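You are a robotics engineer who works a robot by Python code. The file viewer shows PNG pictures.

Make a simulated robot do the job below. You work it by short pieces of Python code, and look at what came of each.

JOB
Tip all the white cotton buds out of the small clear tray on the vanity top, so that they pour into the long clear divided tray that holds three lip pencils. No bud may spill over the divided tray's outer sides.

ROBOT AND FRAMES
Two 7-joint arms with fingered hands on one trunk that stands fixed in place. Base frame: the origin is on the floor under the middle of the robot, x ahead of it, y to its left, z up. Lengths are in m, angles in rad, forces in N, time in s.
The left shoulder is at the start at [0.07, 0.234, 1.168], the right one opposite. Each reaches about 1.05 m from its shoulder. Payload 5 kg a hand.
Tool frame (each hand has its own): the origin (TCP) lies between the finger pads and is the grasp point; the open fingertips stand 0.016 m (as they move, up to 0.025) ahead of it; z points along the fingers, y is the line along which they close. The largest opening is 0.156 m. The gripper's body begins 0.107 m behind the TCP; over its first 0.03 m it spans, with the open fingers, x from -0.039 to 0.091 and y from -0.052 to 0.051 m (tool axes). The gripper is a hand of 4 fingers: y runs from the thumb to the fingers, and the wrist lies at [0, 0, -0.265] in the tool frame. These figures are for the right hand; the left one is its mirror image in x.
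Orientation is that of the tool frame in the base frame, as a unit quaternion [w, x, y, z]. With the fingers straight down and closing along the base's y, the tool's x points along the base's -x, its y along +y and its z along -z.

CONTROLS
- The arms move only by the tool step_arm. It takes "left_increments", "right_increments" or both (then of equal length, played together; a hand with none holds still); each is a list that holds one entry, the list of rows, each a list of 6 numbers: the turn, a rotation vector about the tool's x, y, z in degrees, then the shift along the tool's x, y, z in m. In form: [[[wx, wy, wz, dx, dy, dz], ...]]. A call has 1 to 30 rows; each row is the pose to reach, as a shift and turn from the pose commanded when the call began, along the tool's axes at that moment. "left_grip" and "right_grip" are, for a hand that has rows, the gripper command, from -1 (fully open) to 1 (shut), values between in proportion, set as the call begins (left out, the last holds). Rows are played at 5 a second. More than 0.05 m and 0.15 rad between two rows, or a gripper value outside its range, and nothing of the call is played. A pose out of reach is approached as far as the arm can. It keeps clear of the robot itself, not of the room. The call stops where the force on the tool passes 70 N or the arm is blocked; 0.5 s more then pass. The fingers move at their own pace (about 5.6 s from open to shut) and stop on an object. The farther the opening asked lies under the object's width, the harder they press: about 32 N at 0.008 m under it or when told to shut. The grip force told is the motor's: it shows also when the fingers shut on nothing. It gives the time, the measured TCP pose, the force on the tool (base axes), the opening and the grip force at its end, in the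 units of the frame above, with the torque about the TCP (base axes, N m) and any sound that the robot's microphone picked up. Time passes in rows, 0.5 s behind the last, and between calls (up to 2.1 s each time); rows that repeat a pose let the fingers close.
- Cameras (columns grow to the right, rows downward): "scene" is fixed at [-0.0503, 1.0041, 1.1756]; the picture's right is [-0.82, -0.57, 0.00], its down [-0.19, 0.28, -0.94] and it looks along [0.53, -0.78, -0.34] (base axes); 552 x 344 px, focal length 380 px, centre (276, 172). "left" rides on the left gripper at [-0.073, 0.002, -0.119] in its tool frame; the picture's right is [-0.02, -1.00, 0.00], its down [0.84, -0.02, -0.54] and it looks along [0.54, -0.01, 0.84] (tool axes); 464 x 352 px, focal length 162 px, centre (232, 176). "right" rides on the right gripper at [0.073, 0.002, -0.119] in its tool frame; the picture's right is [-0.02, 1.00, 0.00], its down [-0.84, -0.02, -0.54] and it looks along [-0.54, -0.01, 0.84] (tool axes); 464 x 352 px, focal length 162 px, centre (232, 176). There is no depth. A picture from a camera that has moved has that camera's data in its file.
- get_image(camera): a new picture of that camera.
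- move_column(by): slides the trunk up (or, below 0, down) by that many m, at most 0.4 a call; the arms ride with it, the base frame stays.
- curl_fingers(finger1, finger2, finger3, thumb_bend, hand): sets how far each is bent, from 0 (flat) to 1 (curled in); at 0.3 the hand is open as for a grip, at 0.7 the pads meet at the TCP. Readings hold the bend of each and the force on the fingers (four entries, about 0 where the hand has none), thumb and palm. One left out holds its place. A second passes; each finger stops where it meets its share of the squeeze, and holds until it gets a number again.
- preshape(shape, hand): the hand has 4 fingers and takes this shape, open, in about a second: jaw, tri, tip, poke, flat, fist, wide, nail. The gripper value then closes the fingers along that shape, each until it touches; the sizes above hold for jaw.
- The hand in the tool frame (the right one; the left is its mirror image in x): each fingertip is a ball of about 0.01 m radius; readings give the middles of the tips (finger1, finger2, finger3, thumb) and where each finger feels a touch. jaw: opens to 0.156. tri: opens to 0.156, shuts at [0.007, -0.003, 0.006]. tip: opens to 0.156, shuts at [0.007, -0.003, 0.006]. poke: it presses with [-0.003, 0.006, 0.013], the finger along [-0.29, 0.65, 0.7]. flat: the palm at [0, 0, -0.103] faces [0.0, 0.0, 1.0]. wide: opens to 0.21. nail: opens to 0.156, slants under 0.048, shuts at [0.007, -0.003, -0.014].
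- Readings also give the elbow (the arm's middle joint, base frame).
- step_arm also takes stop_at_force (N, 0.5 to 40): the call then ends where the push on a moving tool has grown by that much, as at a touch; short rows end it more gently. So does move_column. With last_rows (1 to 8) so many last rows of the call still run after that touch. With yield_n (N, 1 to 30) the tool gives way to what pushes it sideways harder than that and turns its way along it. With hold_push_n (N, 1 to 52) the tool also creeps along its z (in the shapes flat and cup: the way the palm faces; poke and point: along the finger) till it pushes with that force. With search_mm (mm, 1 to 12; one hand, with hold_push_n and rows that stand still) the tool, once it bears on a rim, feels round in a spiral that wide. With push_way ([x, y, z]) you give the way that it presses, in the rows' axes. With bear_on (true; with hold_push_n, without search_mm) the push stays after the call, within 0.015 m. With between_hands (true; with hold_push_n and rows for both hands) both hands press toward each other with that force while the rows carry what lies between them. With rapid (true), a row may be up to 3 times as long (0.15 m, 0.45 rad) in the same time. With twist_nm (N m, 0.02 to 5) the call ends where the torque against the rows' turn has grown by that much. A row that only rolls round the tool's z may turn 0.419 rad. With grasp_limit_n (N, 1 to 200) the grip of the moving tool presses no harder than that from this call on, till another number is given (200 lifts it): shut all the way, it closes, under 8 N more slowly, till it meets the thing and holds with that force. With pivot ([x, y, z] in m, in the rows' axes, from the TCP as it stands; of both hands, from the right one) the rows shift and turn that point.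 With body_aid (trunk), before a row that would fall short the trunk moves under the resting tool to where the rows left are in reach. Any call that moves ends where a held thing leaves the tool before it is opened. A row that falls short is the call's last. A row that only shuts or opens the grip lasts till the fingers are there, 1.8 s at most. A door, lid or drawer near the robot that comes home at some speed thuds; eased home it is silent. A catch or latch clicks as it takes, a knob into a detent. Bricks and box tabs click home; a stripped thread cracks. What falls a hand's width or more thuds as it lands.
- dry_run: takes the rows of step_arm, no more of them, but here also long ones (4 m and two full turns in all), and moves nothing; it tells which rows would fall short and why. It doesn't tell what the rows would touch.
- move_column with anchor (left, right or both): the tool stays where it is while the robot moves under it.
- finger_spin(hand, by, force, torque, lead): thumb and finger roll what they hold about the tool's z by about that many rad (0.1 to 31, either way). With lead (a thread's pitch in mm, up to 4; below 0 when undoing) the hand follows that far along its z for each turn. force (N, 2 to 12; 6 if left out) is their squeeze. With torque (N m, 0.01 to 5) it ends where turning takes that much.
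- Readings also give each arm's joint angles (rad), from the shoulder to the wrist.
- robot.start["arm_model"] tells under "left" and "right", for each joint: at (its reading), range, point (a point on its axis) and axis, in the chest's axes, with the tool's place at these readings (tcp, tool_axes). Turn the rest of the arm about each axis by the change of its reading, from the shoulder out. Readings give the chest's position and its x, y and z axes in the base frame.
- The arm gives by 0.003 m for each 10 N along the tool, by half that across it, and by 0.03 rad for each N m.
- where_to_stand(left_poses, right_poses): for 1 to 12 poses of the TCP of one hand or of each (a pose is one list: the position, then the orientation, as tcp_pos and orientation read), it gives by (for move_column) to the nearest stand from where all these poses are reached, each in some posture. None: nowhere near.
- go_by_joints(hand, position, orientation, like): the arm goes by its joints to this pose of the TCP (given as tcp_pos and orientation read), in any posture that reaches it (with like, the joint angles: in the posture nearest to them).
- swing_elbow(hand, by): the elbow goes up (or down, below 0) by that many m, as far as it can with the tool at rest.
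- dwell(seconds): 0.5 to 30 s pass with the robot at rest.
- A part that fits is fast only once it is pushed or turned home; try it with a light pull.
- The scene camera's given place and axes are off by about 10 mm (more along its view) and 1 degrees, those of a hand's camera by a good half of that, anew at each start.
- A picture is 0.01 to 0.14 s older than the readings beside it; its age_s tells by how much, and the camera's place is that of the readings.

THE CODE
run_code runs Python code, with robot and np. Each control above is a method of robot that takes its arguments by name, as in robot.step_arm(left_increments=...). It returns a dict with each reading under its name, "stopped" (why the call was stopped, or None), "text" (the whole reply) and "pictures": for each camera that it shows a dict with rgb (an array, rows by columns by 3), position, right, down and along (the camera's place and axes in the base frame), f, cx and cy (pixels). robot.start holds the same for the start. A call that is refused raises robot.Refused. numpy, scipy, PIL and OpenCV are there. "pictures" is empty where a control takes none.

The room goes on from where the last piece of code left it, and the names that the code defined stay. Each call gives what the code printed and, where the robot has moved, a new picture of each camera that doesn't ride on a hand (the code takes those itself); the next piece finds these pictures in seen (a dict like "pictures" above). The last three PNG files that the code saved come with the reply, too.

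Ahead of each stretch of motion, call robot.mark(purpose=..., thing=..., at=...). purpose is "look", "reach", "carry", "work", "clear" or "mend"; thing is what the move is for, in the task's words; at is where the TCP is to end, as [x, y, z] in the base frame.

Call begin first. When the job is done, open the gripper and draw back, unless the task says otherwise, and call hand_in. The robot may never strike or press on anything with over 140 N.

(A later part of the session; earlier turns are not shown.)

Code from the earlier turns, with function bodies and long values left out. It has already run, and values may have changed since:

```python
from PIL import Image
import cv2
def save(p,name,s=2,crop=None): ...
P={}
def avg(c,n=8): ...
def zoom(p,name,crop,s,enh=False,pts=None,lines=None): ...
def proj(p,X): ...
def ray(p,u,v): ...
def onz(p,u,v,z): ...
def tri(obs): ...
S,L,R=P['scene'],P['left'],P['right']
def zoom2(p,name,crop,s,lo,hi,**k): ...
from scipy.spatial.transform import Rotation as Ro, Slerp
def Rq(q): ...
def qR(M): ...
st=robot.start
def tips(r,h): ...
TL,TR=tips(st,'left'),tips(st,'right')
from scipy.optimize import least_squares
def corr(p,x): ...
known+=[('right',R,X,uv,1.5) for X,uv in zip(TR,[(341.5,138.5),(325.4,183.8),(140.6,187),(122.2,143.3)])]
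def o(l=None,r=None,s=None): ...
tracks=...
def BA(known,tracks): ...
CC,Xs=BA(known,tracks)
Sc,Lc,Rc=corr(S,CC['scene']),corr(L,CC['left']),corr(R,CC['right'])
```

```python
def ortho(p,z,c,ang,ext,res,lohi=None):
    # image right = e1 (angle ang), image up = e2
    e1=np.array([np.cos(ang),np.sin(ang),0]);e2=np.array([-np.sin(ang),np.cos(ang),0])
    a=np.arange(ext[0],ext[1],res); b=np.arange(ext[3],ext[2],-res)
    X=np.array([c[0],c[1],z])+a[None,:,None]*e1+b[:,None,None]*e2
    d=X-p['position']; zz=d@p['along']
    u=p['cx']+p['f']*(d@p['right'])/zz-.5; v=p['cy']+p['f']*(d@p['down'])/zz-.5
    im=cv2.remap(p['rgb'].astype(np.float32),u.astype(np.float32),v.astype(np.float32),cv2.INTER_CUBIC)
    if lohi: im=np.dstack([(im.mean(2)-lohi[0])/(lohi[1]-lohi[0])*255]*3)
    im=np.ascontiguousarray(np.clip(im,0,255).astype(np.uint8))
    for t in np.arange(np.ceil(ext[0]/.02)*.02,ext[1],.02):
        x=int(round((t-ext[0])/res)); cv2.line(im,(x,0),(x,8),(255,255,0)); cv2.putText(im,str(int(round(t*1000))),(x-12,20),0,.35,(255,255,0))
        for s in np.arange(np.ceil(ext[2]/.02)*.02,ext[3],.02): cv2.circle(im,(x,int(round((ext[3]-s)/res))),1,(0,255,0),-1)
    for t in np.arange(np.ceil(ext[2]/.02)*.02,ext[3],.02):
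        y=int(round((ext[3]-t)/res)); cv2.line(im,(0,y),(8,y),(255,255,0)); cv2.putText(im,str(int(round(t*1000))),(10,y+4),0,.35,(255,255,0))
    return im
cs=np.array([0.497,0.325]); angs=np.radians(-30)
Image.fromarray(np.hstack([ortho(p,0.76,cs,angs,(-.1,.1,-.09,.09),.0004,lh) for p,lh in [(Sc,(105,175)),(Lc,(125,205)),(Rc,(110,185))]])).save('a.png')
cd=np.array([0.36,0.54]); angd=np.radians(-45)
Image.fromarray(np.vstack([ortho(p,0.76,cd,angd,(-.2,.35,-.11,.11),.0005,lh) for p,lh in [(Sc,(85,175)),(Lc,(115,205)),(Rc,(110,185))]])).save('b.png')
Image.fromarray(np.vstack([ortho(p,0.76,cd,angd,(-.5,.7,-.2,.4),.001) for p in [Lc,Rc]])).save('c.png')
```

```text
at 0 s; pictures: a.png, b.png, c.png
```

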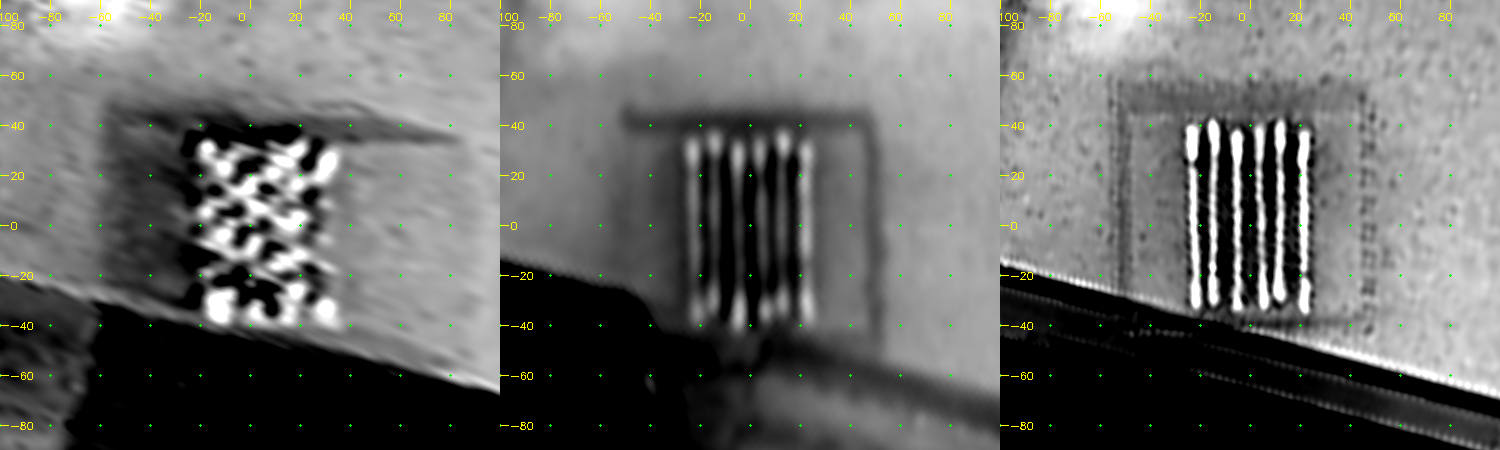

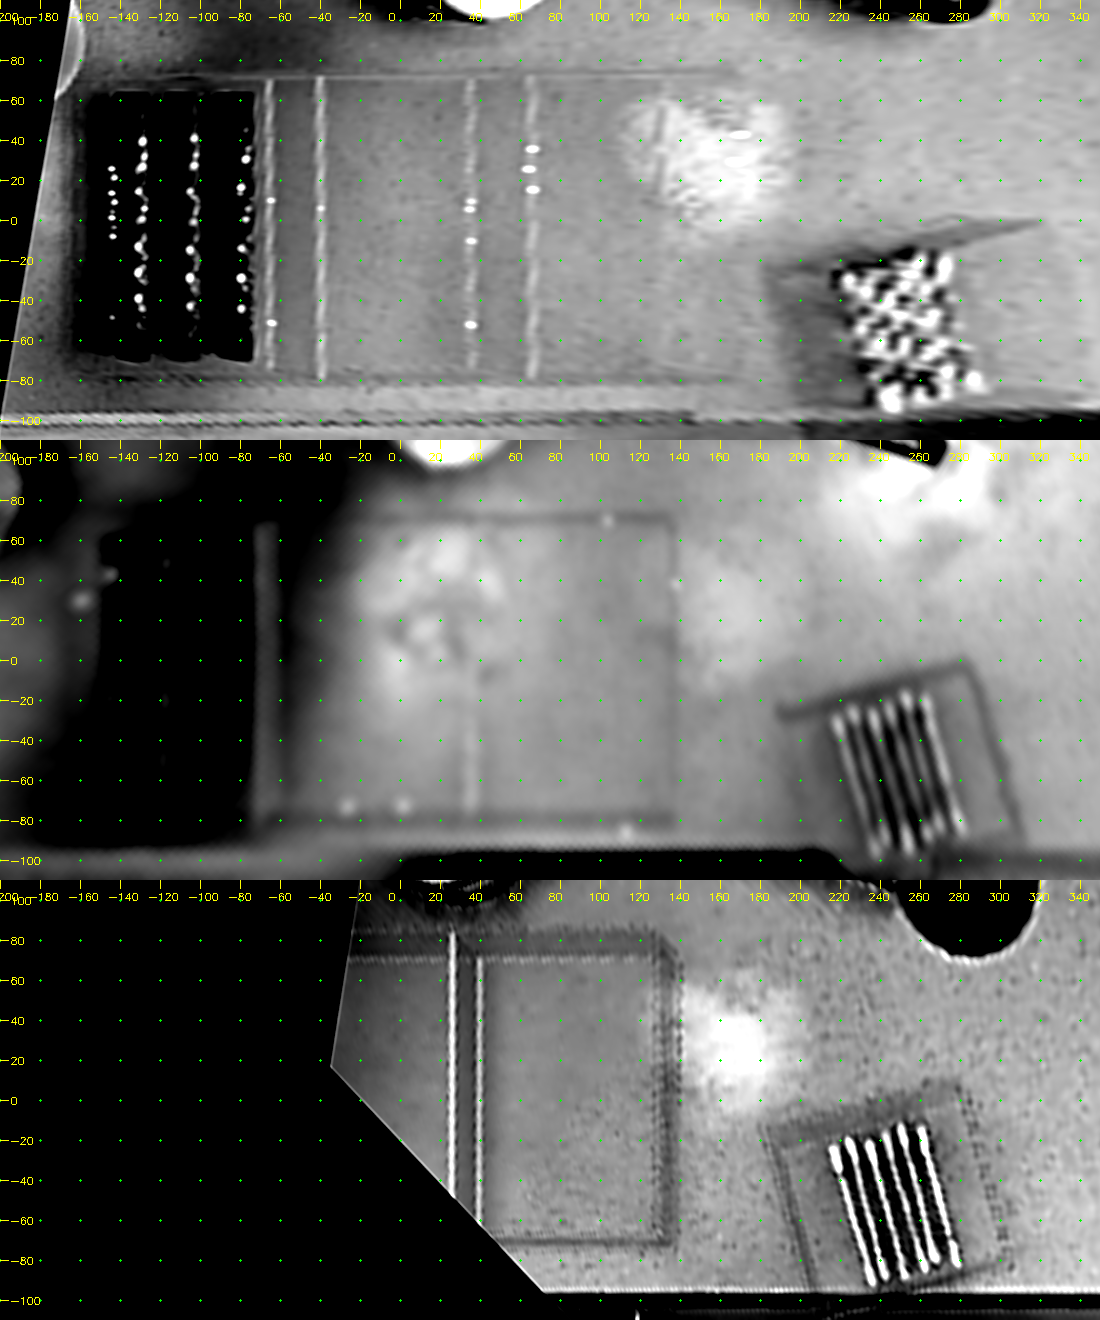

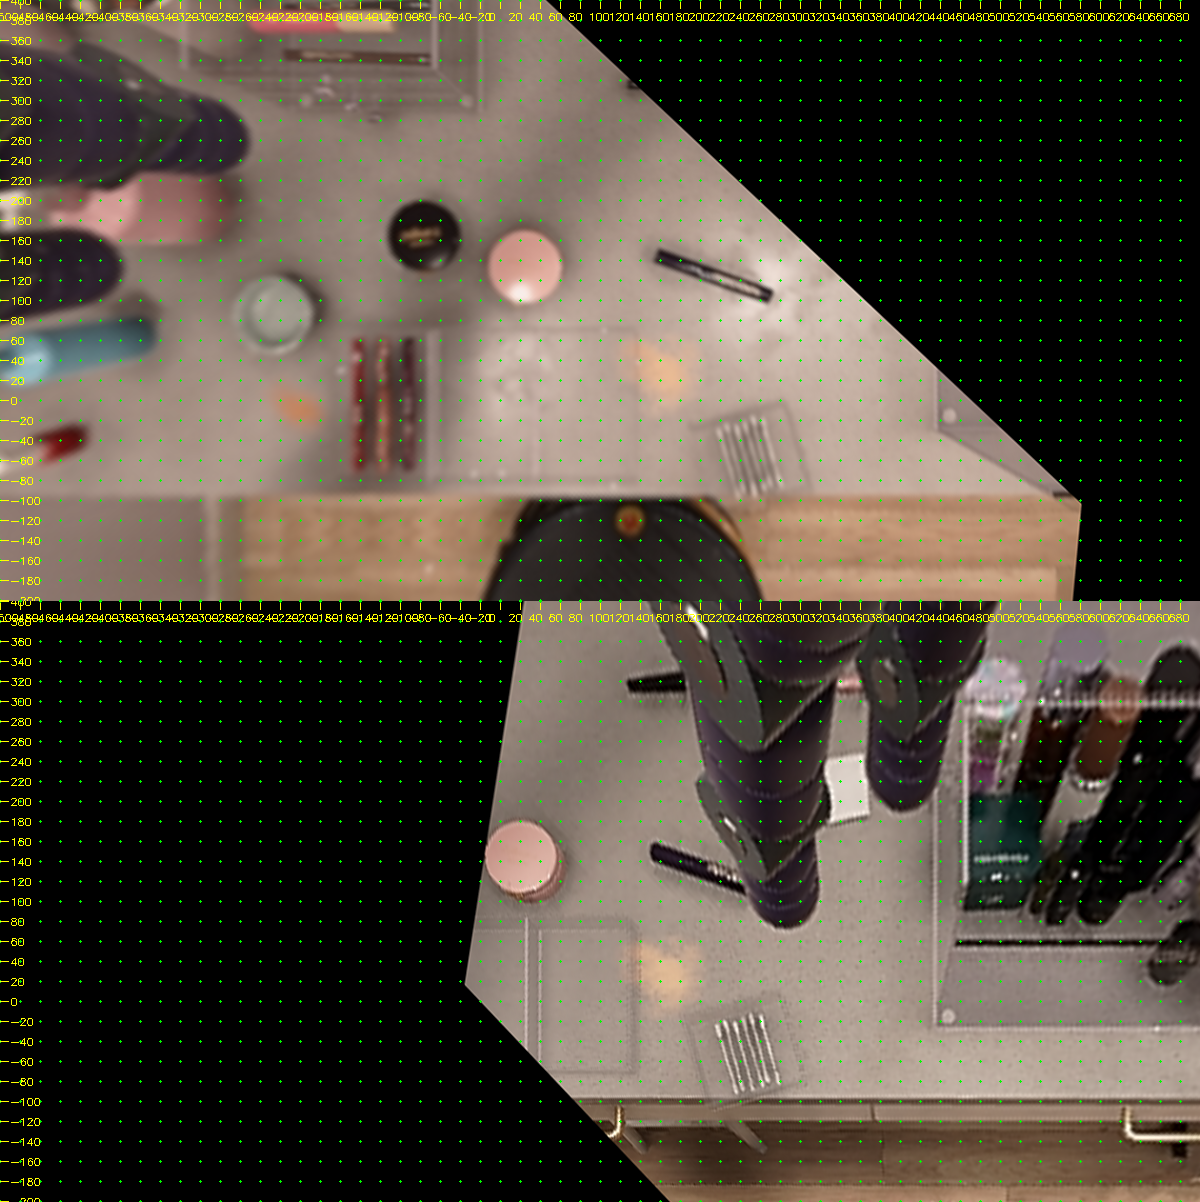

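```python
up=np.array([0,0,1.]); ZT=0.759
def dirv(a): a=np.radians(a); return np.array([np.cos(a),np.sin(a),0])
E1,E2=dirv(-45),dirv(45); CD=np.array([.36,.54,0])
def van(X): X=np.array(X); return np.round([(X-CD)@E1,(X-CD)@E2,X[2]-ZT],3)
def Rtool(yaw,t):
    d=dirv(yaw); t=np.radians(t); z=np.sin(t)*d-np.cos(t)*up; x=np.cos(t)*d+np.sin(t)*up
    return np.array([x,np.cross(z,x),z]).T
PIN=np.array([-0.022,0,0.015])
def rows(poses,base):
    p0,R0=base
    return [[*map(float,np.degrees(Ro.from_matrix(R0.T@Rm).as_rotvec())),*map(float,R0.T@(p-p0))] for p,Rm in poses]
cmd=(np.array(st['left_tcp_pos']),Rq(st['left_orientation']))
T0=45
def pose_pin(X,yaw,t): Rm=Rtool(yaw,t); return (np.array(X)-Rm@PIN,Rm)
def pose_lip(lip,yaw,th,du=0.051,dh=0.008):
    d=dirv(yaw); a=np.radians(th); U=np.cos(a)*d-np.sin(a)*up; H=np.sin(a)*d+np.cos(a)*up
    return pose_pin(lip-du*U-dh*H,yaw,T0-th)
G=np.array([.497,.325,ZT+.013])
for py in [-45,-60]:
    lip=CD+E1*-0.02+up*(ZT+0.032)
    path=[pose_pin([.47,.45,1.02],-105,20),pose_pin(G+up*.08,-30,T0),pose_pin(G,-30,T0),pose_pin(G+up*.05,-30,T0)]+[pose_lip(lip+up*.02,py,30)]+[pose_lip(lip,py,th) for th in (60,80,100,110,120,130)]
    r=robot.dry_run(left_increments=[rows(path,cmd)]); print(py,r['text'],r.keys())
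print(van([0.6662,0.2119,0.76]))
print('org top corner',van(tri([(Rc,283.5,162),(Sc,243.5,141)])[0]),tri([(Rc,283.5,162),(Sc,243.5,141)]))
zoom(Sc,'a.png',(130,70,270,200),7,True); zoom(Rc,'b.png',(190,130,340,300),6,True)
```

```text
-45 left hand would fall short: row 11 (row 11: joint 1, 2 at its end (1 is at the shoulder); short by 0.009 m and 0.209 rad; the last pose is in reach with the trunk moved by -0.05 m; with body_aid the robot looks for a place from which the rows are in reach)
left fingertips at the last pose, as now bent (base frame): [[0.308, 0.466, 0.835], [0.311, 0.463, 0.792], [0.436, 0.588, 0.792], [0.433, 0.59, 0.835]] dict_keys(['stopped', 'text', 'left hand would fall short', 'left fingertips at the last pose, as now bent (base frame)', 'pictures'])
-60 left hand would fall short: row 11 (row 11: joint 1, 2 at its end (1 is at the shoulder); short by 0.008 m and 0.122 rad; another posture of the arm reaches the last pose; with body_aid the robot looks for a place from which the rows are in reach)
left fingertips at the last pose, as now bent (base frame): [[0.287, 0.478, 0.835], [0.289, 0.475, 0.792], [0.441, 0.563, 0.792], [0.439, 0.566, 0.835]] dict_keys(['stopped', 'text', 'left hand would fall short', 'left fingertips at the last pose, as now bent (base frame)', 'pictures'])
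[ 0.449 -0.015  0.001]
org top corner [ 0.436 -0.027  0.134] (array([0.64928857, 0.21288733, 0.89321076]), [array([-0.1, -0.2]), array([-0.2, -0.1])])
at 0 s; pictures: scene, a.png, b.png
```

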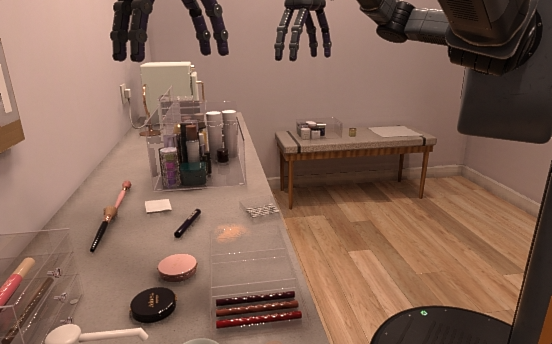

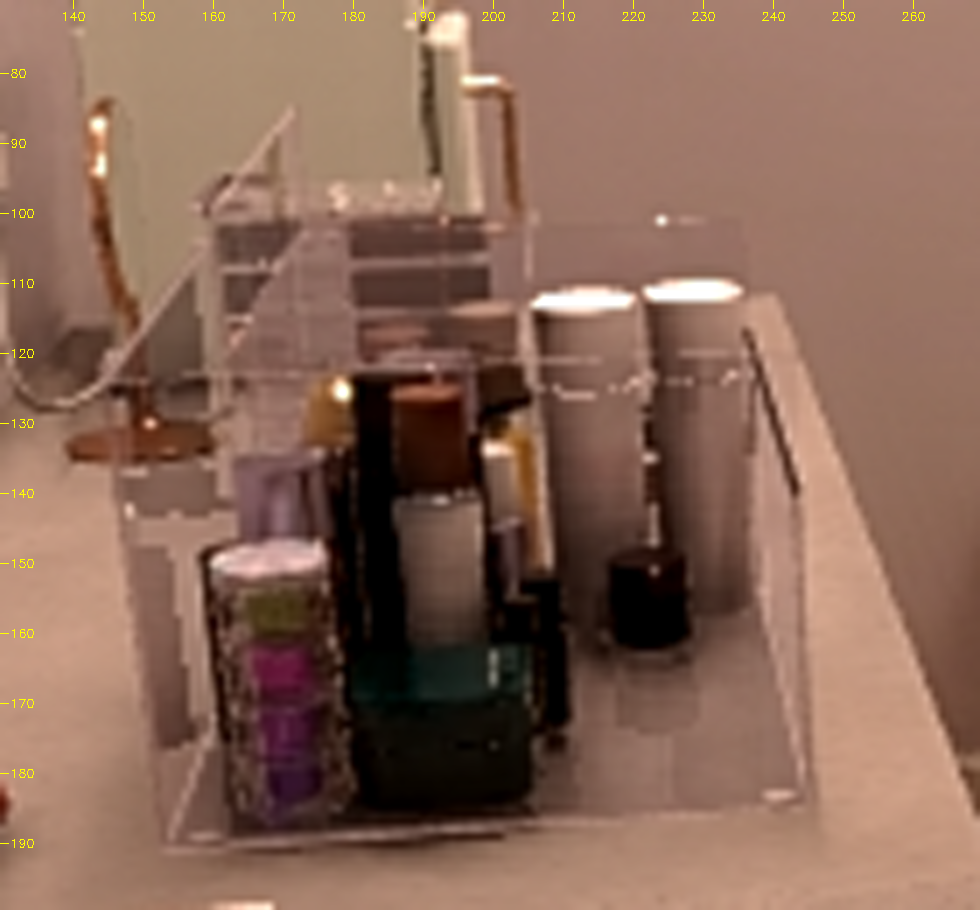

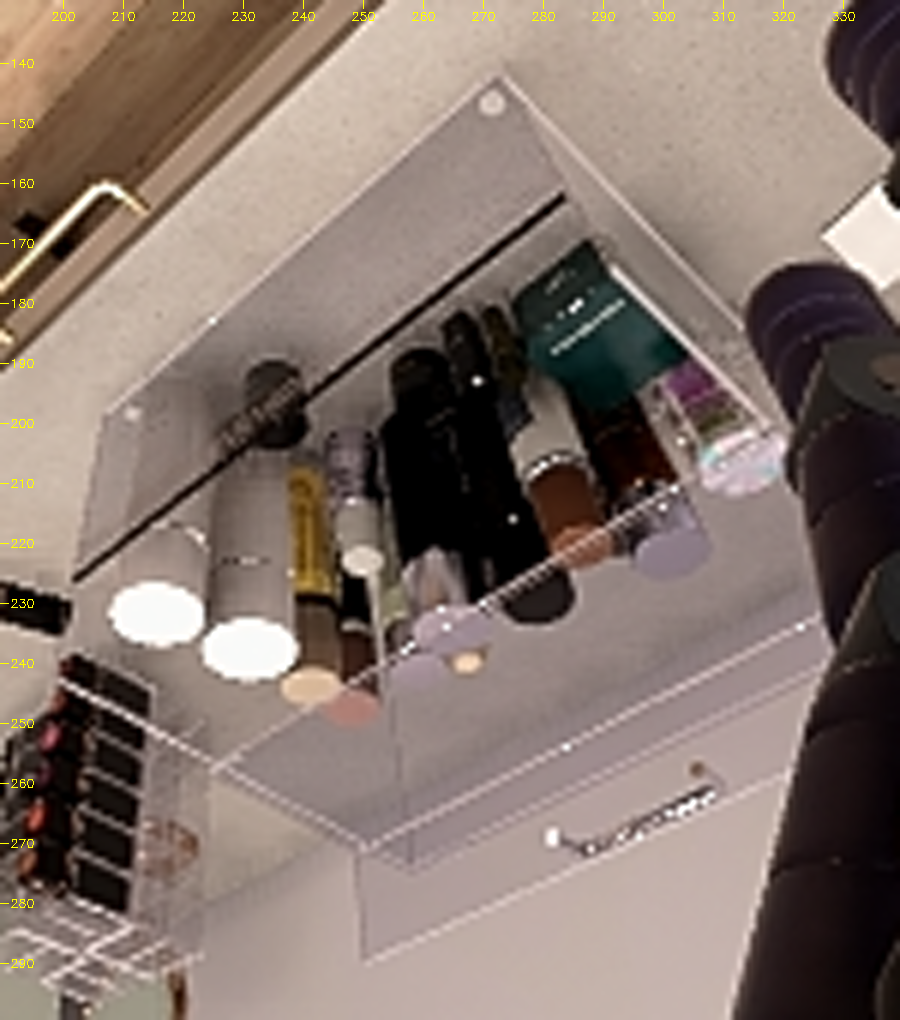

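```python
AM=st['arm_model']['left']; at=np.array(AM['at']); rng=np.array(AM['range']); JP=np.array(AM['point']); JA=np.array(AM['axis'])
chest=np.array(st['chest position'])
def fk(q,dz=0):
    Rm=np.eye(3); t=np.zeros(3); pts=[]
    for i in range(7):
        pts.append(Rm@JP[i]+t)
        Ri=Ro.from_rotvec(JA[i]/np.linalg.norm(JA[i])*(q[i]-at[i])).as_matrix()
        t=t+Rm@(JP[i]-Ri@JP[i]); Rm=Rm@Ri
    c=chest+up*dz
    return Rm@np.array(AM['tcp'])+t+c, Rm@np.array(AM['tool_axes']).T, np.array(pts)+c
def ik(pose,q0,dz=0,w=0.01):
    def f(q):
        p,Rm,_=fk(q,dz); return np.r_[(p-pose[0])*3,Ro.from_matrix(Rm@pose[1].T).as_rotvec(),w*(q-q0)]
    s=least_squares(f,np.clip(q0,rng[:,0]+.021,rng[:,1]-.021),bounds=(rng[:,0]+.02,rng[:,1]-.02),max_nfev=40); return s.x,np.linalg.norm(s.fun[:6])
def interp(A,B,n):
    sl=Slerp([0,1],Ro.from_matrix([A[1],B[1]])); return [(A[0]+(B[0]-A[0])*s,sl(s).as_matrix()) for s in np.linspace(0,1,n+1)[1:]]
def simulate(path,q,cur,dz=0):
    for B in path:
        for ps in interp(cur,B,3): q,e=ik(ps,q,dz)
        cur=B; pts=fk(q,dz)[2]; print(np.round(q,2),round(e,3),'elbow',van(pts[3]),'wrist',van(pts[5]))
q0=np.array(st['left_joint angles'])
T0=50
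for py,dz in [(-45,0),(-65,0),(-45,.2),(-60,.2)]:
    lip=CD+E1*-0.02+up*(ZT+0.032)
    path=[pose_pin([.47,.45,1.02],-105,20),pose_pin(G+up*.08,-30,T0),pose_pin(G,-30,T0)]+[pose_lip(lip+up*.02,py,30)]+[pose_lip(lip,py,th) for th in (60,90,110,120,130)]
    print(py,dz); simulate(path,q0,(cmd[0]+up*dz,cmd[1]),dz)
```

```text
-45 0
[ 0.29  1.94 -0.34  1.72 -0.88  1.58 -0.25] 0.0 elbow [-0.225 -0.19   0.53 ] wrist [0.104 0.079 0.531]
[ 0.75  2.05 -1.43  2.37 -0.47  0.08  0.19] 0.0 elbow [-0.28  -0.252  0.51 ] wrist [ 0.056 -0.107  0.29 ]
[ 1.05  1.88 -1.86  2.25 -0.52  0.01  0.08] 0.0 elbow [-0.282 -0.229  0.44 ] wrist [ 0.056 -0.107  0.21 ]
[ 0.72  2.33 -1.46  1.97 -0.72  0.82  0.02] 0.0 elbow [-0.283 -0.326  0.577] wrist [-0.143 -0.     0.341]
[ 0.1   2.35 -0.83  2.02 -1.1   0.88  0.69] 0.0 elbow [-0.177 -0.234  0.64 ] wrist [ 0.018 -0.     0.344]
[-0.55  2.55 -0.29  1.89 -1.15  1.16  1.08] 0.0 elbow [-0.009 -0.153  0.637] wrist [ 0.169 -0.     0.283]
[-0.9   2.55 -0.    1.69 -1.26  1.52  1.23] 0.0 elbow [ 0.048 -0.107  0.565] wrist [ 0.243 -0.     0.203]
[-1.08  2.55  0.13  1.57 -1.32  1.7   1.27] 0.0 elbow [ 0.069 -0.091  0.518] wrist [ 0.269 -0.     0.155]
[-1.13  2.55  0.16  1.56 -1.37  1.82  1.28] 0.092 elbow [ 0.074 -0.088  0.505] wrist [ 0.272 -0.008  0.138]
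-65 0
[ 0.29  1.94 -0.34  1.72 -0.88  1.58 -0.25] 0.0 elbow [-0.225 -0.19   0.53 ] wrist [0.104 0.079 0.531]
[ 0.75  2.05 -1.43  2.37 -0.47  0.08  0.19] 0.0 elbow [-0.28  -0.252  0.51 ] wrist [ 0.056 -0.107  0.29 ]
[ 1.05  1.88 -1.86  2.25 -0.52  0.01  0.08] 0.0 elbow [-0.282 -0.229  0.44 ] wrist [ 0.056 -0.107  0.21 ]
[ 0.79  2.21 -1.43  1.84 -0.81  1.03 -0.23] 0.0 elbow [-0.291 -0.299  0.542] wrist [-0.136  0.042  0.341]
[ 0.44  2.18 -0.96  2.04 -1.39  1.05  0.48] 0.0 elbow [-0.244 -0.25   0.58 ] wrist [ 0.015 -0.013  0.344]
[ 0.08  1.76 -0.41  2.08 -1.98  1.76  0.94] 0.0 elbow [-0.216 -0.158  0.464] wrist [ 0.157 -0.065  0.283]
[-0.9   2.15  0.3   1.95 -1.85  1.8   1.23] 0.0 elbow [-0.068 -0.093  0.508] wrist [ 0.227 -0.09   0.203]
[-1.1   2.3   0.36  1.85 -1.8   1.87  1.31] 0.0 elbow [-0.004 -0.08   0.493] wrist [ 0.251 -0.099  0.155]
[-1.13  2.55  0.23  1.79 -1.64  1.81  1.37] 0.053 elbow [ 0.075 -0.088  0.506] wrist [ 0.259 -0.105  0.124]
-45 0.2
[ 0.16  1.76 -0.53  1.73 -1.07  1.27 -0.31] 0.0 elbow [-0.22  -0.162  0.664] wrist [0.104 0.079 0.531]
[-0.78  1.84 -0.22  1.93 -1.68 -0.32  1.5 ] 0.002 elbow [-0.17  -0.122  0.649] wrist [ 0.056 -0.108  0.29 ]
[-1.13  1.91  0.02  1.82 -1.66 -0.41  1.52] 0.108 elbow [-0.137 -0.103  0.629] wrist [ 0.046 -0.103  0.247]
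[-0.99  2.45 -0.68  1.7  -2.06 -0.69  2.03] 0.0 elbow [ 0.003 -0.09   0.729] wrist [-0.143 -0.     0.341]
[-0.98  2.55 -0.44  1.89 -2.84 -0.14  2.91] 0.174 elbow [ 0.042 -0.096  0.742] wrist [-0.045 -0.011  0.332]
[-1.13  2.46 -0.05  1.62 -1.26  0.96  1.25] 0.038 elbow [ 0.037 -0.081  0.695] wrist [ 0.161 -0.003  0.296]
[-1.13  2.55 -0.02  1.64 -1.27  1.18  1.31] 0.267 elbow [ 0.068 -0.086  0.703] wrist [ 0.198 -0.018  0.305]
[-1.13  2.55  0.01  1.64 -1.3   1.3   1.33] 0.39 elbow [ 0.069 -0.087  0.703] wrist [ 0.207 -0.024  0.307]
[-1.13  2.55  0.03  1.65 -1.33  1.4   1.35] 0.517 elbow [ 0.07  -0.087  0.703] wrist [ 0.213 -0.029  0.308]
-60 0.2
[ 0.16  1.76 -0.53  1.73 -1.07  1.27 -0.31] 0.0 elbow [-0.22  -0.162  0.664] wrist [0.104 0.079 0.531]
[-0.78  1.84 -0.22  1.93 -1.68 -0.32  1.5 ] 0.002 elbow [-0.17  -0.122  0.649] wrist [ 0.056 -0.108  0.29 ]
[-1.13  1.91  0.02  1.82 -1.66 -0.41  1.52] 0.108 elbow [-0.137 -0.103  0.629] wrist [ 0.046 -0.103  0.247]
[-1.04  2.47 -0.64  1.63 -2.19 -0.76  1.95] 0.0 elbow [ 0.016 -0.086  0.718] wrist [-0.139  0.032  0.341]
[-0.97  2.55 -0.43  1.92 -2.84 -0.07  2.64] 0.161 elbow [ 0.041 -0.098  0.746] wrist [-0.042 -0.021  0.333]
[-1.13  2.46 -0.01  1.72 -1.52  0.95  1.29] 0.018 elbow [ 0.04  -0.081  0.695] wrist [ 0.159 -0.049  0.29 ]
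[-1.13  2.55  0.03  1.75 -1.52  1.17  1.36] 0.246 elbow [ 0.07  -0.087  0.703] wrist [ 0.193 -0.07   0.298]
[-1.13  2.55  0.06  1.76 -1.55  1.29  1.38] 0.369 elbow [ 0.07  -0.087  0.704] wrist [ 0.202 -0.076  0.301]
[-1.13  2.55  0.08  1.77 -1.57  1.4   1.39] 0.495 elbow [ 0.071 -0.087  0.704] wrist [ 0.207 -0.082  0.302]
at 0 s; pictures: none, as the robot has not moved
```

```python
FL=np.diag([-1.,-1,1])
def mk(flip):
    def pose_pin(X,yaw,t):
        Rm=Rtool(yaw,t); return (np.array(X)-Rm@PIN,Rm@FL if flip else Rm)
    return pose_pin
for flip,T0 in [(True,62),(True,55),(False,50)]:
    pose_pin=mk(flip); py=-45
    lip=CD+E1*-0.02+up*(ZT+0.032)
    path=[pose_pin([.47,.45,1.02],-15 if flip else -105,25),pose_pin(G+up*.08,-30,T0),pose_pin(G,-30,T0),pose_pin(G+up*.05,-30,T0),pose_lip(lip+up*.04+E1*.08,py,0),pose_lip(lip+up*.02,py,30)]+[pose_lip(lip,py,th) for th in (60,90,110,120,130)]
    print(flip,T0); simulate(path,q0,cmd)
    r=robot.dry_run(left_increments=[rows(path,cmd)]); print(r['text'])
```

```text
True 62
[ 0.9   2.12 -0.84  2.08 -1.13  1.09 -1.78] 0.0 elbow [-0.289 -0.281  0.528] wrist [ 0.056 -0.035  0.524]
[ 1.74  2.19 -2.31  2.28 -0.95  0.3  -2.81] 0.0 elbow [-0.326 -0.336  0.356] wrist [ 0.02  -0.116  0.244]
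[ 1.85  2.14 -2.55  2.18 -0.88  0.23 -2.98] 0.049 elbow [-0.317 -0.319  0.335] wrist [ 0.024 -0.115  0.182]
[ 1.81  2.18 -2.44  2.24 -0.9   0.27 -2.93] 0.0 elbow [-0.323 -0.333  0.342] wrist [ 0.02  -0.116  0.214]
[ 2.34  2.55 -2.16  1.71 -1.17  1.48 -2.98] 0.129 elbow [-0.274 -0.397  0.204] wrist [-0.206  0.02   0.247]
[ 2.17  2.5  -1.96  1.83 -1.48  1.57 -2.92] 0.0 elbow [-0.303 -0.405  0.251] wrist [-0.198  0.     0.319]
[ 2.05  2.21 -1.97  2.   -1.8   1.66 -2.52] 0.0 elbow [-0.313 -0.323  0.313] wrist [-0.04   0.     0.352]
[ 1.96  1.74 -2.09  1.96 -1.94  1.89 -2.15] 0.0 elbow [-0.252 -0.189  0.382] wrist [0.123 0.    0.32 ]
[ 1.95  1.36 -2.3   1.8  -1.88  1.99 -1.96] 0.0 elbow [-0.159 -0.114  0.424] wrist [0.212 0.    0.253]
[ 1.95  1.15 -2.45  1.69 -1.78  1.99 -1.89] 0.0 elbow [-0.094 -0.087  0.446] wrist [0.247 0.    0.21 ]
[ 1.87  0.95 -2.55  1.56 -1.68  1.99 -1.85] 0.015 elbow [-0.027 -0.073  0.448] wrist [0.274 0.001 0.159]
left hand would fall short: row 3, 5, 6 (row 3: joint 3, 7 at its end (1 is at the shoulder); short by 0.021 m and 0.0 rad; another posture of the arm reaches the last pose; with body_aid the robot looks for a place from which the rows are in reach)
left fingertips at the last pose, as now bent (base frame): [[0.444, 0.579, 0.797], [0.432, 0.591, 0.838], [0.308, 0.466, 0.838], [0.32, 0.455, 0.797]]
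True 55
[ 0.9   2.12 -0.84  2.08 -1.13  1.09 -1.78] 0.0 elbow [-0.289 -0.281  0.528] wrist [ 0.056 -0.035  0.524]
[ 1.38  2.06 -1.95  2.29 -1.    0.25 -2.57] 0.0 elbow [-0.315 -0.289  0.423] wrist [ 0.04  -0.111  0.272]
[ 1.66  2.   -2.38  2.18 -0.93  0.16 -2.82] 0.0 elbow [-0.307 -0.275  0.374] wrist [ 0.04  -0.111  0.191]
[ 1.47  2.03 -2.1   2.25 -1.    0.21 -2.65] 0.0 elbow [-0.312 -0.283  0.405] wrist [ 0.04  -0.111  0.241]
[ 2.29  2.55 -2.14  1.77 -1.24  1.46 -2.98] 0.065 elbow [-0.281 -0.404  0.214] wrist [-0.195  0.009  0.258]
[ 2.11  2.44 -1.95  1.88 -1.54  1.56 -2.84] 0.0 elbow [-0.312 -0.394  0.272] wrist [-0.166  0.     0.333]
[ 1.99  2.12 -1.97  2.01 -1.85  1.69 -2.44] 0.0 elbow [-0.309 -0.297  0.333] wrist [-0.006  0.     0.349]
[ 1.9   1.63 -2.09  1.92 -1.95  1.93 -2.09] 0.0 elbow [-0.229 -0.164  0.396] wrist [0.15  0.    0.299]
[ 1.98  1.23 -2.44  1.73 -1.82  1.99 -1.91] 0.0 elbow [-0.12  -0.096  0.442] wrist [0.232 0.    0.225]
[ 1.92  1.01 -2.55  1.62 -1.71  1.99 -1.86] 0.004 elbow [-0.052 -0.078  0.453] wrist [0.261 0.    0.178]
[ 1.77  0.87 -2.55  1.48 -1.67  1.99 -1.85] 0.085 elbow [ 0.002 -0.07   0.432] wrist [0.281 0.003 0.121]
left hand would fall short: row 5, 11 (row 5: joint 2, 7 at its end (1 is at the shoulder); short by 0.024 m and 0.035 rad; another posture of the arm reaches the last pose; with body_aid the robot looks for a place from which the rows are in reach)
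left fingertips at the last pose, as now bent (base frame): [[0.441, 0.582, 0.794], [0.433, 0.59, 0.837], [0.308, 0.466, 0.837], [0.316, 0.458, 0.794]]
False 50
[ 0.26  1.93 -0.35  1.67 -0.81  1.6  -0.3 ] 0.0 elbow [-0.223 -0.187  0.528] wrist [0.092 0.099 0.524]
[ 0.73  2.05 -1.43  2.38 -0.4   0.07  0.12] 0.0 elbow [-0.279 -0.251  0.512] wrist [ 0.056 -0.107  0.29 ]
[ 1.04  1.88 -1.86  2.26 -0.47  0.01  0.02] 0.0 elbow [-0.282 -0.229  0.44 ] wrist [ 0.056 -0.107  0.21 ]
[ 0.81  1.98 -1.55  2.34 -0.43  0.04  0.09] 0.0 elbow [-0.281 -0.241  0.486] wrist [ 0.056 -0.107  0.26 ]
[ 1.08  2.24 -1.85  1.92 -0.29  0.87 -0.44] 0.0 elbow [-0.32  -0.336  0.492] wrist [-0.191 -0.     0.261]
[ 0.65  2.34 -1.44  1.98 -0.65  0.79 -0.03] 0.0 elbow [-0.274 -0.32   0.589] wrist [-0.143 -0.     0.341]
[-0.02  2.45 -0.81  2.03 -0.96  0.78  0.61] 0.0 elbow [-0.141 -0.231  0.664] wrist [ 0.018 -0.     0.344]
[-0.55  2.55 -0.29  1.89 -1.15  1.16  1.08] 0.0 elbow [-0.009 -0.153  0.637] wrist [ 0.169 -0.     0.283]
[-0.9   2.55 -0.    1.69 -1.26  1.52  1.23] 0.0 elbow [ 0.048 -0.107  0.565] wrist [ 0.243 -0.     0.203]
[-1.08  2.55  0.13  1.57 -1.32  1.7   1.27] 0.0 elbow [ 0.069 -0.091  0.518] wrist [ 0.269 -0.     0.155]
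[-1.13  2.55  0.16  1.56 -1.37  1.82  1.28] 0.092 elbow [ 0.074 -0.088  0.505] wrist [ 0.272 -0.008  0.138]
left hand would fall short: row 11 (row 11: joint 1, 2 at its end (1 is at the shoulder); short by 0.006 m and 0.087 rad; the last pose is in reach with the trunk moved by -0.05 m; with body_aid the robot looks for a place from which the rows are in reach)
left fingertips at the last pose, as now bent (base frame): [[0.308, 0.466, 0.836], [0.314, 0.46, 0.793], [0.438, 0.585, 0.793], [0.433, 0.59, 0.836]]
at 0 s; pictures: scene
```

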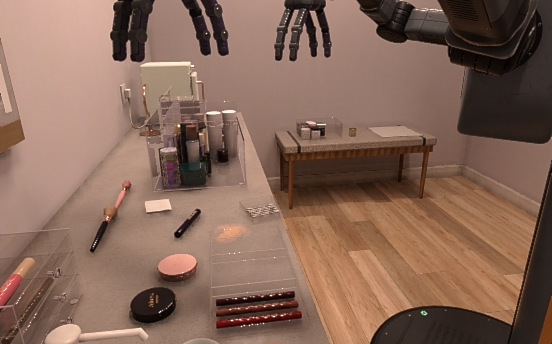

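```python
pose_pin=mk(True); T0=55; py=-45
def ease(A,B,n):
    sl=Slerp([0,1],Ro.from_matrix([A[1],B[1]])); ss=np.linspace(0,1,n+1)[1:]; ss=np.clip(ss*ss*(3-2*ss),0,1)
    return [(A[0]+(B[0]-A[0])*s,sl(s).as_matrix()) for s in ss]
def show(r):
    for k in ['stopped','time','left_tcp_pos','left_orientation','left_force','left_wrist_torque','left_finger_gap','left_gripper_force','left_bend','left_finger forces','left_fingertips','left_joint angles','left_elbow','chest position']: print(k,r.get(k))
def go(poses,**k):
    global cmd,last
    r=robot.step_arm(left_increments=[rows(poses,cmd)],**k); last=r
    cmd=poses[-1] if not r['stopped'] else (np.array(r['left_tcp_pos']),Rq(r['left_orientation']))
    print('\n'.join(l for l in r['text'].split('\n') if not l.startswith('right_')))
    print('err',np.round(np.array(r['left_tcp_pos'])-poses[-1][0],4),np.round(np.degrees(Ro.from_matrix(Rq(r['left_orientation'])@poses[-1][1].T).as_rotvec()),2))
    return r
gv=lambda w:1-2*w/0.156
pre=pose_pin(G+up*.06-dirv(-30)*.02,-30,T0)
lip=CD+E1*-0.02+up*(ZT+0.032)
app=ease(cmd,pre,16)
path=app+[pose_pin(G,-30,T0),pose_pin(G+up*.045,-30,T0),pose_lip(lip+up*.04+E1*.11,-33,0),pose_lip(lip+up*.03+E1*.05,-39,20),pose_lip(lip+up*.02+E1*.01,-44,45)]+[pose_lip(lip,py,th) for th in (70,90,110,120)]
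r=robot.dry_run(left_increments=[rows(path,cmd)]); print(r['text'])
if 'row' not in str(r.get('left hand would fall short','')).replace('no row',''):
    robot.mark(purpose='reach',thing='small clear tray of cotton buds',at=[float(v) for v in pose_pin(G,-30,T0)[0]])
    r=go(app,left_grip=gv(0.118))
    L1=avg('left'); S1=avg('scene'); r1=r; save(L1,'a.png',2.5)
```

```text
left hand would fall short: row 24 (row 24: joint 6 at its end (1 is at the shoulder); short by 0.012 m and 0.209 rad; another posture of the arm reaches the last pose; with body_aid the robot looks for a place from which the rows are in reach)
left fingertips at the last pose, as now bent (base frame): [[0.44, 0.583, 0.803], [0.427, 0.597, 0.842], [0.302, 0.472, 0.842], [0.315, 0.459, 0.803]]
at 0 s; pictures: scene
```

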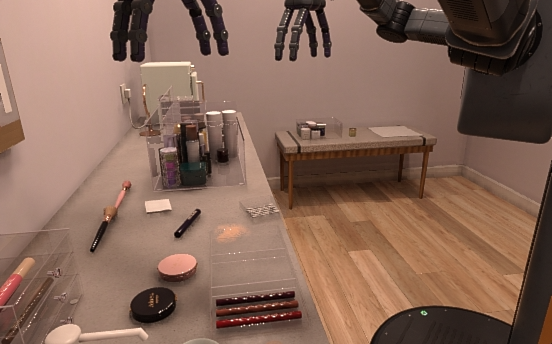

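```python
def test(flip,T0_,py,e1,e2=0,end=120):
    global pose_pin,T0
    pose_pin=mk(flip); T0=T0_
    pre=pose_pin(G+up*.06-dirv(-30)*.02,-30,T0); lip=CD+E1*e1+E2*e2+up*(ZT+0.032)
    path=interp(cmd,pre,2)+[pose_pin(G,-30,T0),pose_pin(G+up*.045,-30,T0),pose_lip(CD+up*(ZT+.07)+E1*.09+E2*e2,-33,0),pose_lip(lip+up*.03+E1*.04,(-33+py)/2,20),pose_lip(lip+up*.02+E1*.01,py,45)]+[pose_lip(lip,py,th) for th in np.linspace(55,end,23)]
    r=robot.dry_run(left_increments=[rows(path,cmd)]); print((flip,T0_,py,e1,e2),r['text'].split('\n')[0][:200])
for a in [(True,55,-45,-.03),(True,55,-35,-.03),(True,55,-55,-.03),(True,57,-45,-.03),(True,57,-38,-.03),(True,57,-45,.05),(False,50,-45,-.03),(False,50,-38,-.03)]: test(*a)
```

```text
(True, 55, -45, -0.03, 0) every row is in reach
(True, 55, -35, -0.03, 0) every row is in reach
(True, 55, -55, -0.03, 0) every row is in reach
(True, 57, -45, -0.03, 0) left hand would fall short: row 5 (row 5: joint 2, 7 at its end (1 is at the shoulder); short by 0.012 m and 0.0 rad; another posture of the arm reaches the last pose; with body_aid the robot looks fo
(True, 57, -38, -0.03, 0) left hand would fall short: row 5 (row 5: joint 2, 7 at its end (1 is at the shoulder); short by 0.012 m and 0.0 rad; another posture of the arm reaches the last pose; with body_aid the robot looks fo
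(True, 57, -45, 0.05, 0) left hand would fall short: row 5 (row 5: joint 2, 7 at its end (1 is at the shoulder); short by 0.012 m and 0.0 rad; another posture of the arm reaches the last pose; with body_aid the robot looks fo
(False, 50, -45, -0.03, 0) every row is in reach
(False, 50, -38, -0.03, 0) every row is in reach
at 0 s; pictures: scene
```

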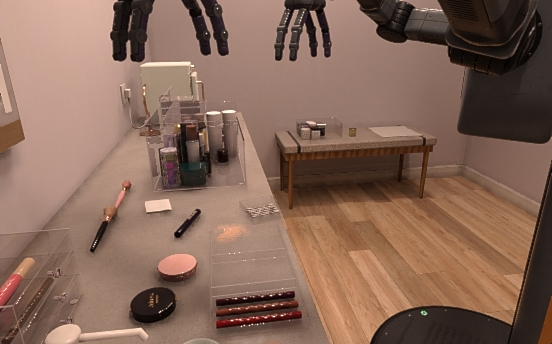

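```python
pose_pin=mk(True); T0=55; py=-45
pre=pose_pin(G+up*.055-dirv(-30)*.015,-30,T0)
robot.mark(purpose='reach',thing='small clear tray of cotton buds',at=[float(v) for v in pose_pin(G,-30,T0)[0]])
r1=go(ease(cmd,pre,16),left_grip=gv(0.118))
L1=avg('left'); S1=avg('scene'); R1=avg('right'); save(L1,'a.png',2.5); save(R1,'b.png',2.5); save(S1,'c.png',2.5)
```

```text
time: 3.7
left_tcp_pos: [0.4829, 0.3305, 0.8498]
left_orientation: [0.446, 0.229, 0.857, -0.117]
left_force: [-0.1, -0.9, -0.1]
left_wrist_torque: [-0.01, -0.01, -0.02]
left_finger_gap: 0.1133
left_gripper_force: 0.0
left_shape: jaw
left_bend: [0.4, 0.4, 0.4, 0.42]
left_finger forces: [0.0, 0.1, 0.1, 0.0, 0.0, 0.0]
left_fingertips: [[-0.0216, 0.068, 0.0064], [0.0225, 0.0689, 0.0078], [0.0228, -0.0676, 0.0071], [-0.022, -0.0678, 0.0063]]
left_joint angles: [1.436, 2.079, -2.089, 2.285, -0.939, 0.213, -2.724]
left_elbow: [-0.0789, 0.5532, 1.1722]
left joints allow a turn about the tool's z of: [0.524, -6.283]
trunk travel left (down, up): [-0.554, 0.386]
chest position: [0.0003, -0.0004, 1.1682]
chest axes: [[1.0, 0.0, -0.0002], [0.0, 1.0, -0.0001], [0.0002, 0.0001, 1.0]]
err [-0.0014 -0.0018 -0.0038] [ 0.22 -0.05  0.19]
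at 4 s; pictures: scene, a.png, b.png, c.png
```

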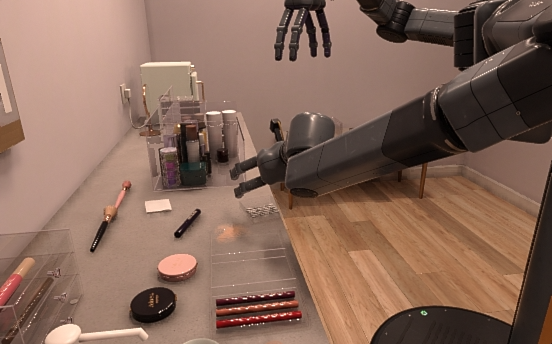

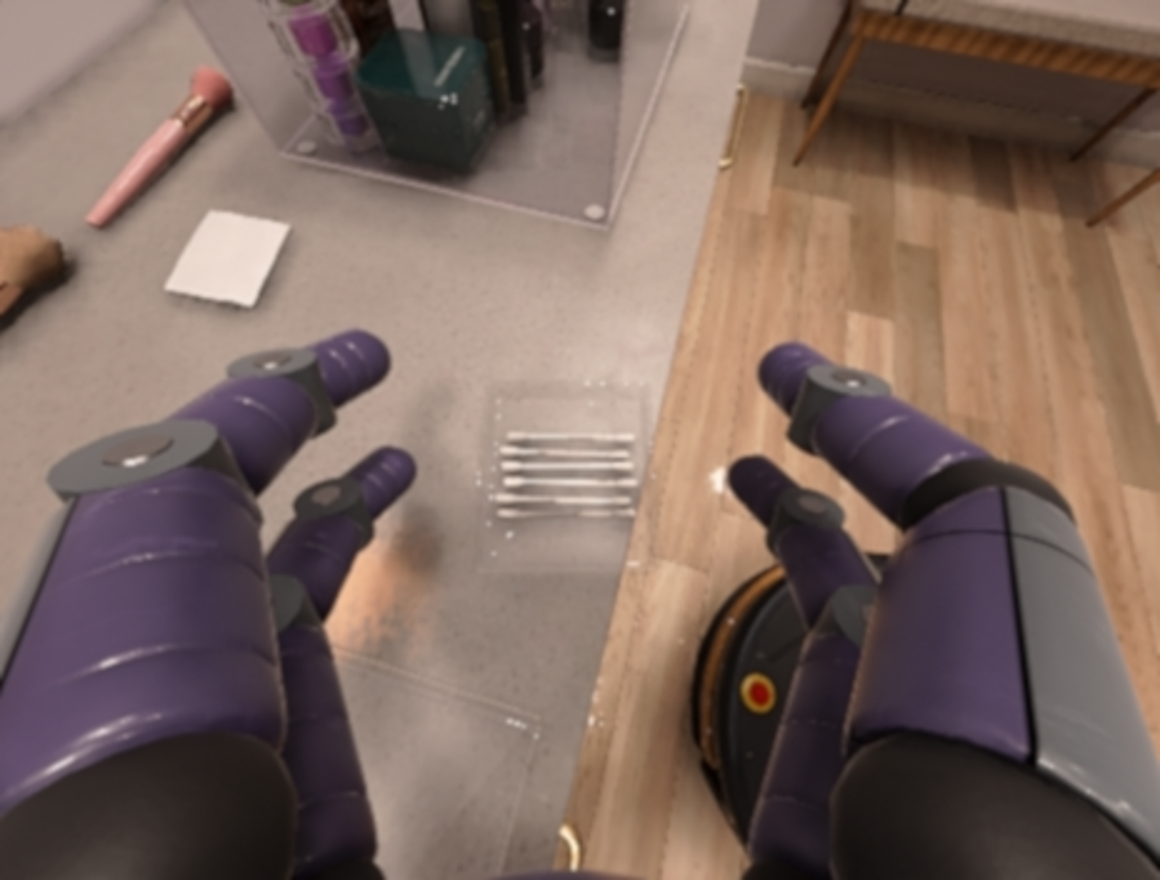

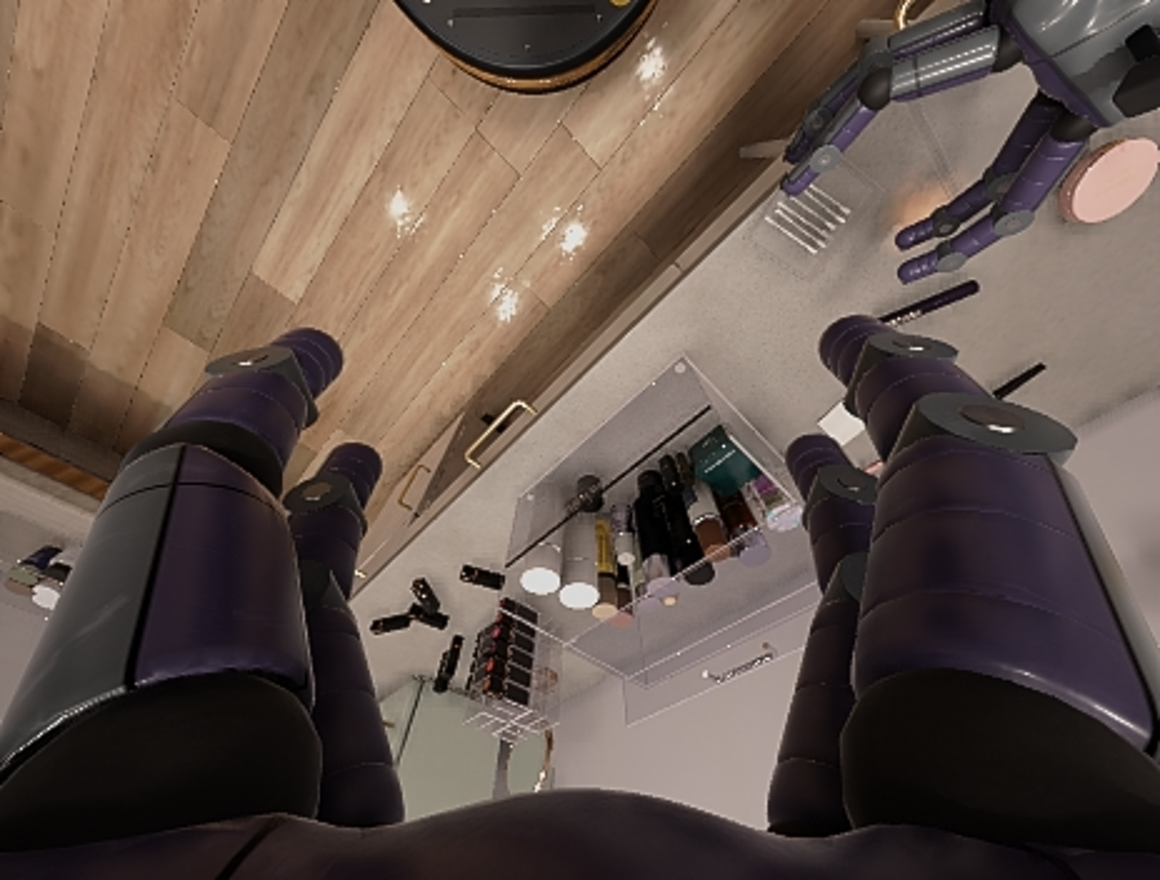

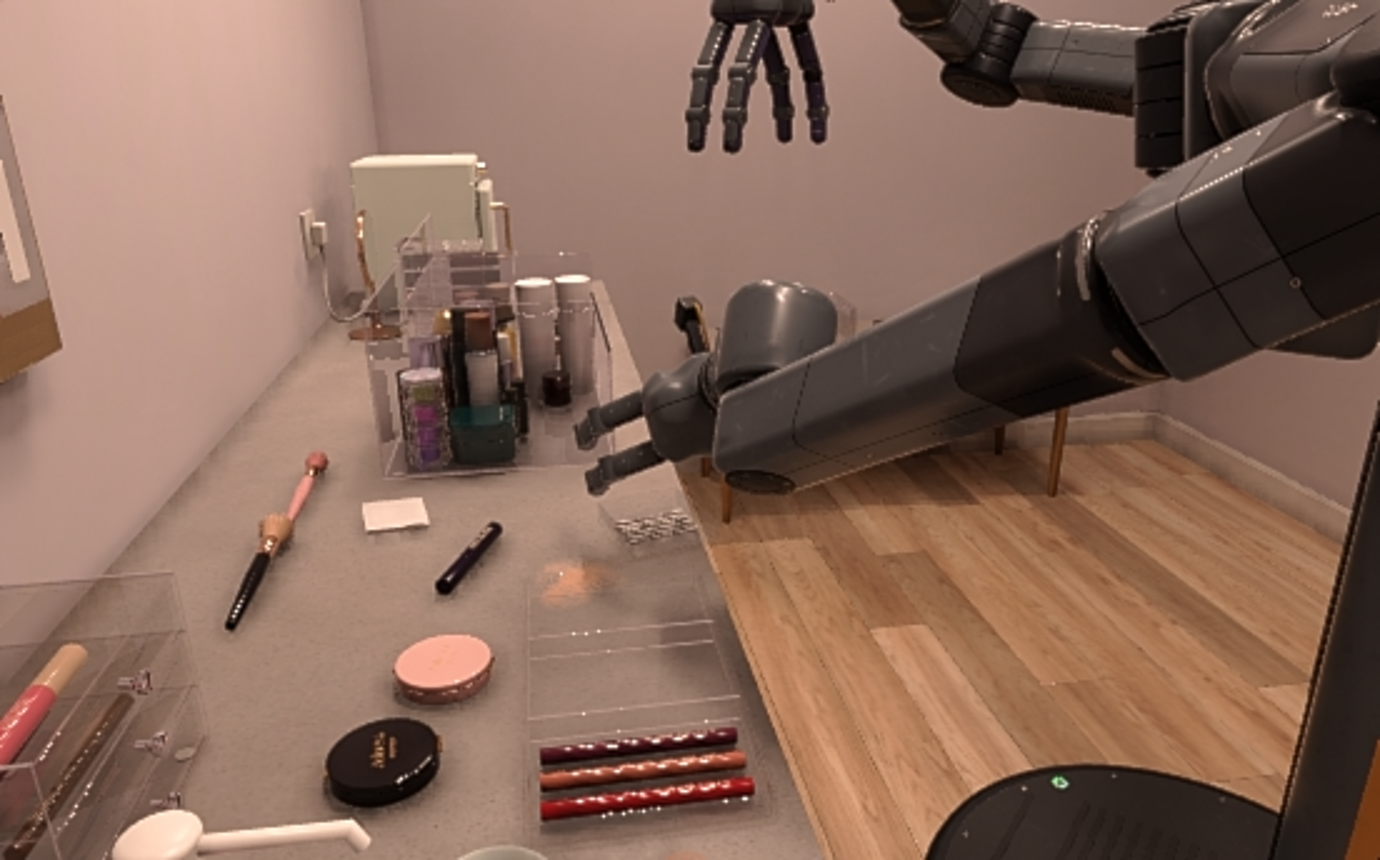

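```python
rr=robot.get_image(camera='left'); print(rr['text']); L1=avg('left'); print(L1['position'])
print(r1['pictures'].keys(), [p['position'] for p in r1['pictures'].values()])
zoom(L1,'a.png',(180,140,275,240),10,True)
zoom(L1,'b.png',(55,40,265,135),6,True)
zoom(S1,'c.png',(135,160,290,225),8,True)
```

```text
taken
[0.4354 0.3593 0.981 ]
dict_keys([]) []
at 4 s; pictures: a.png, b.png, c.png
```

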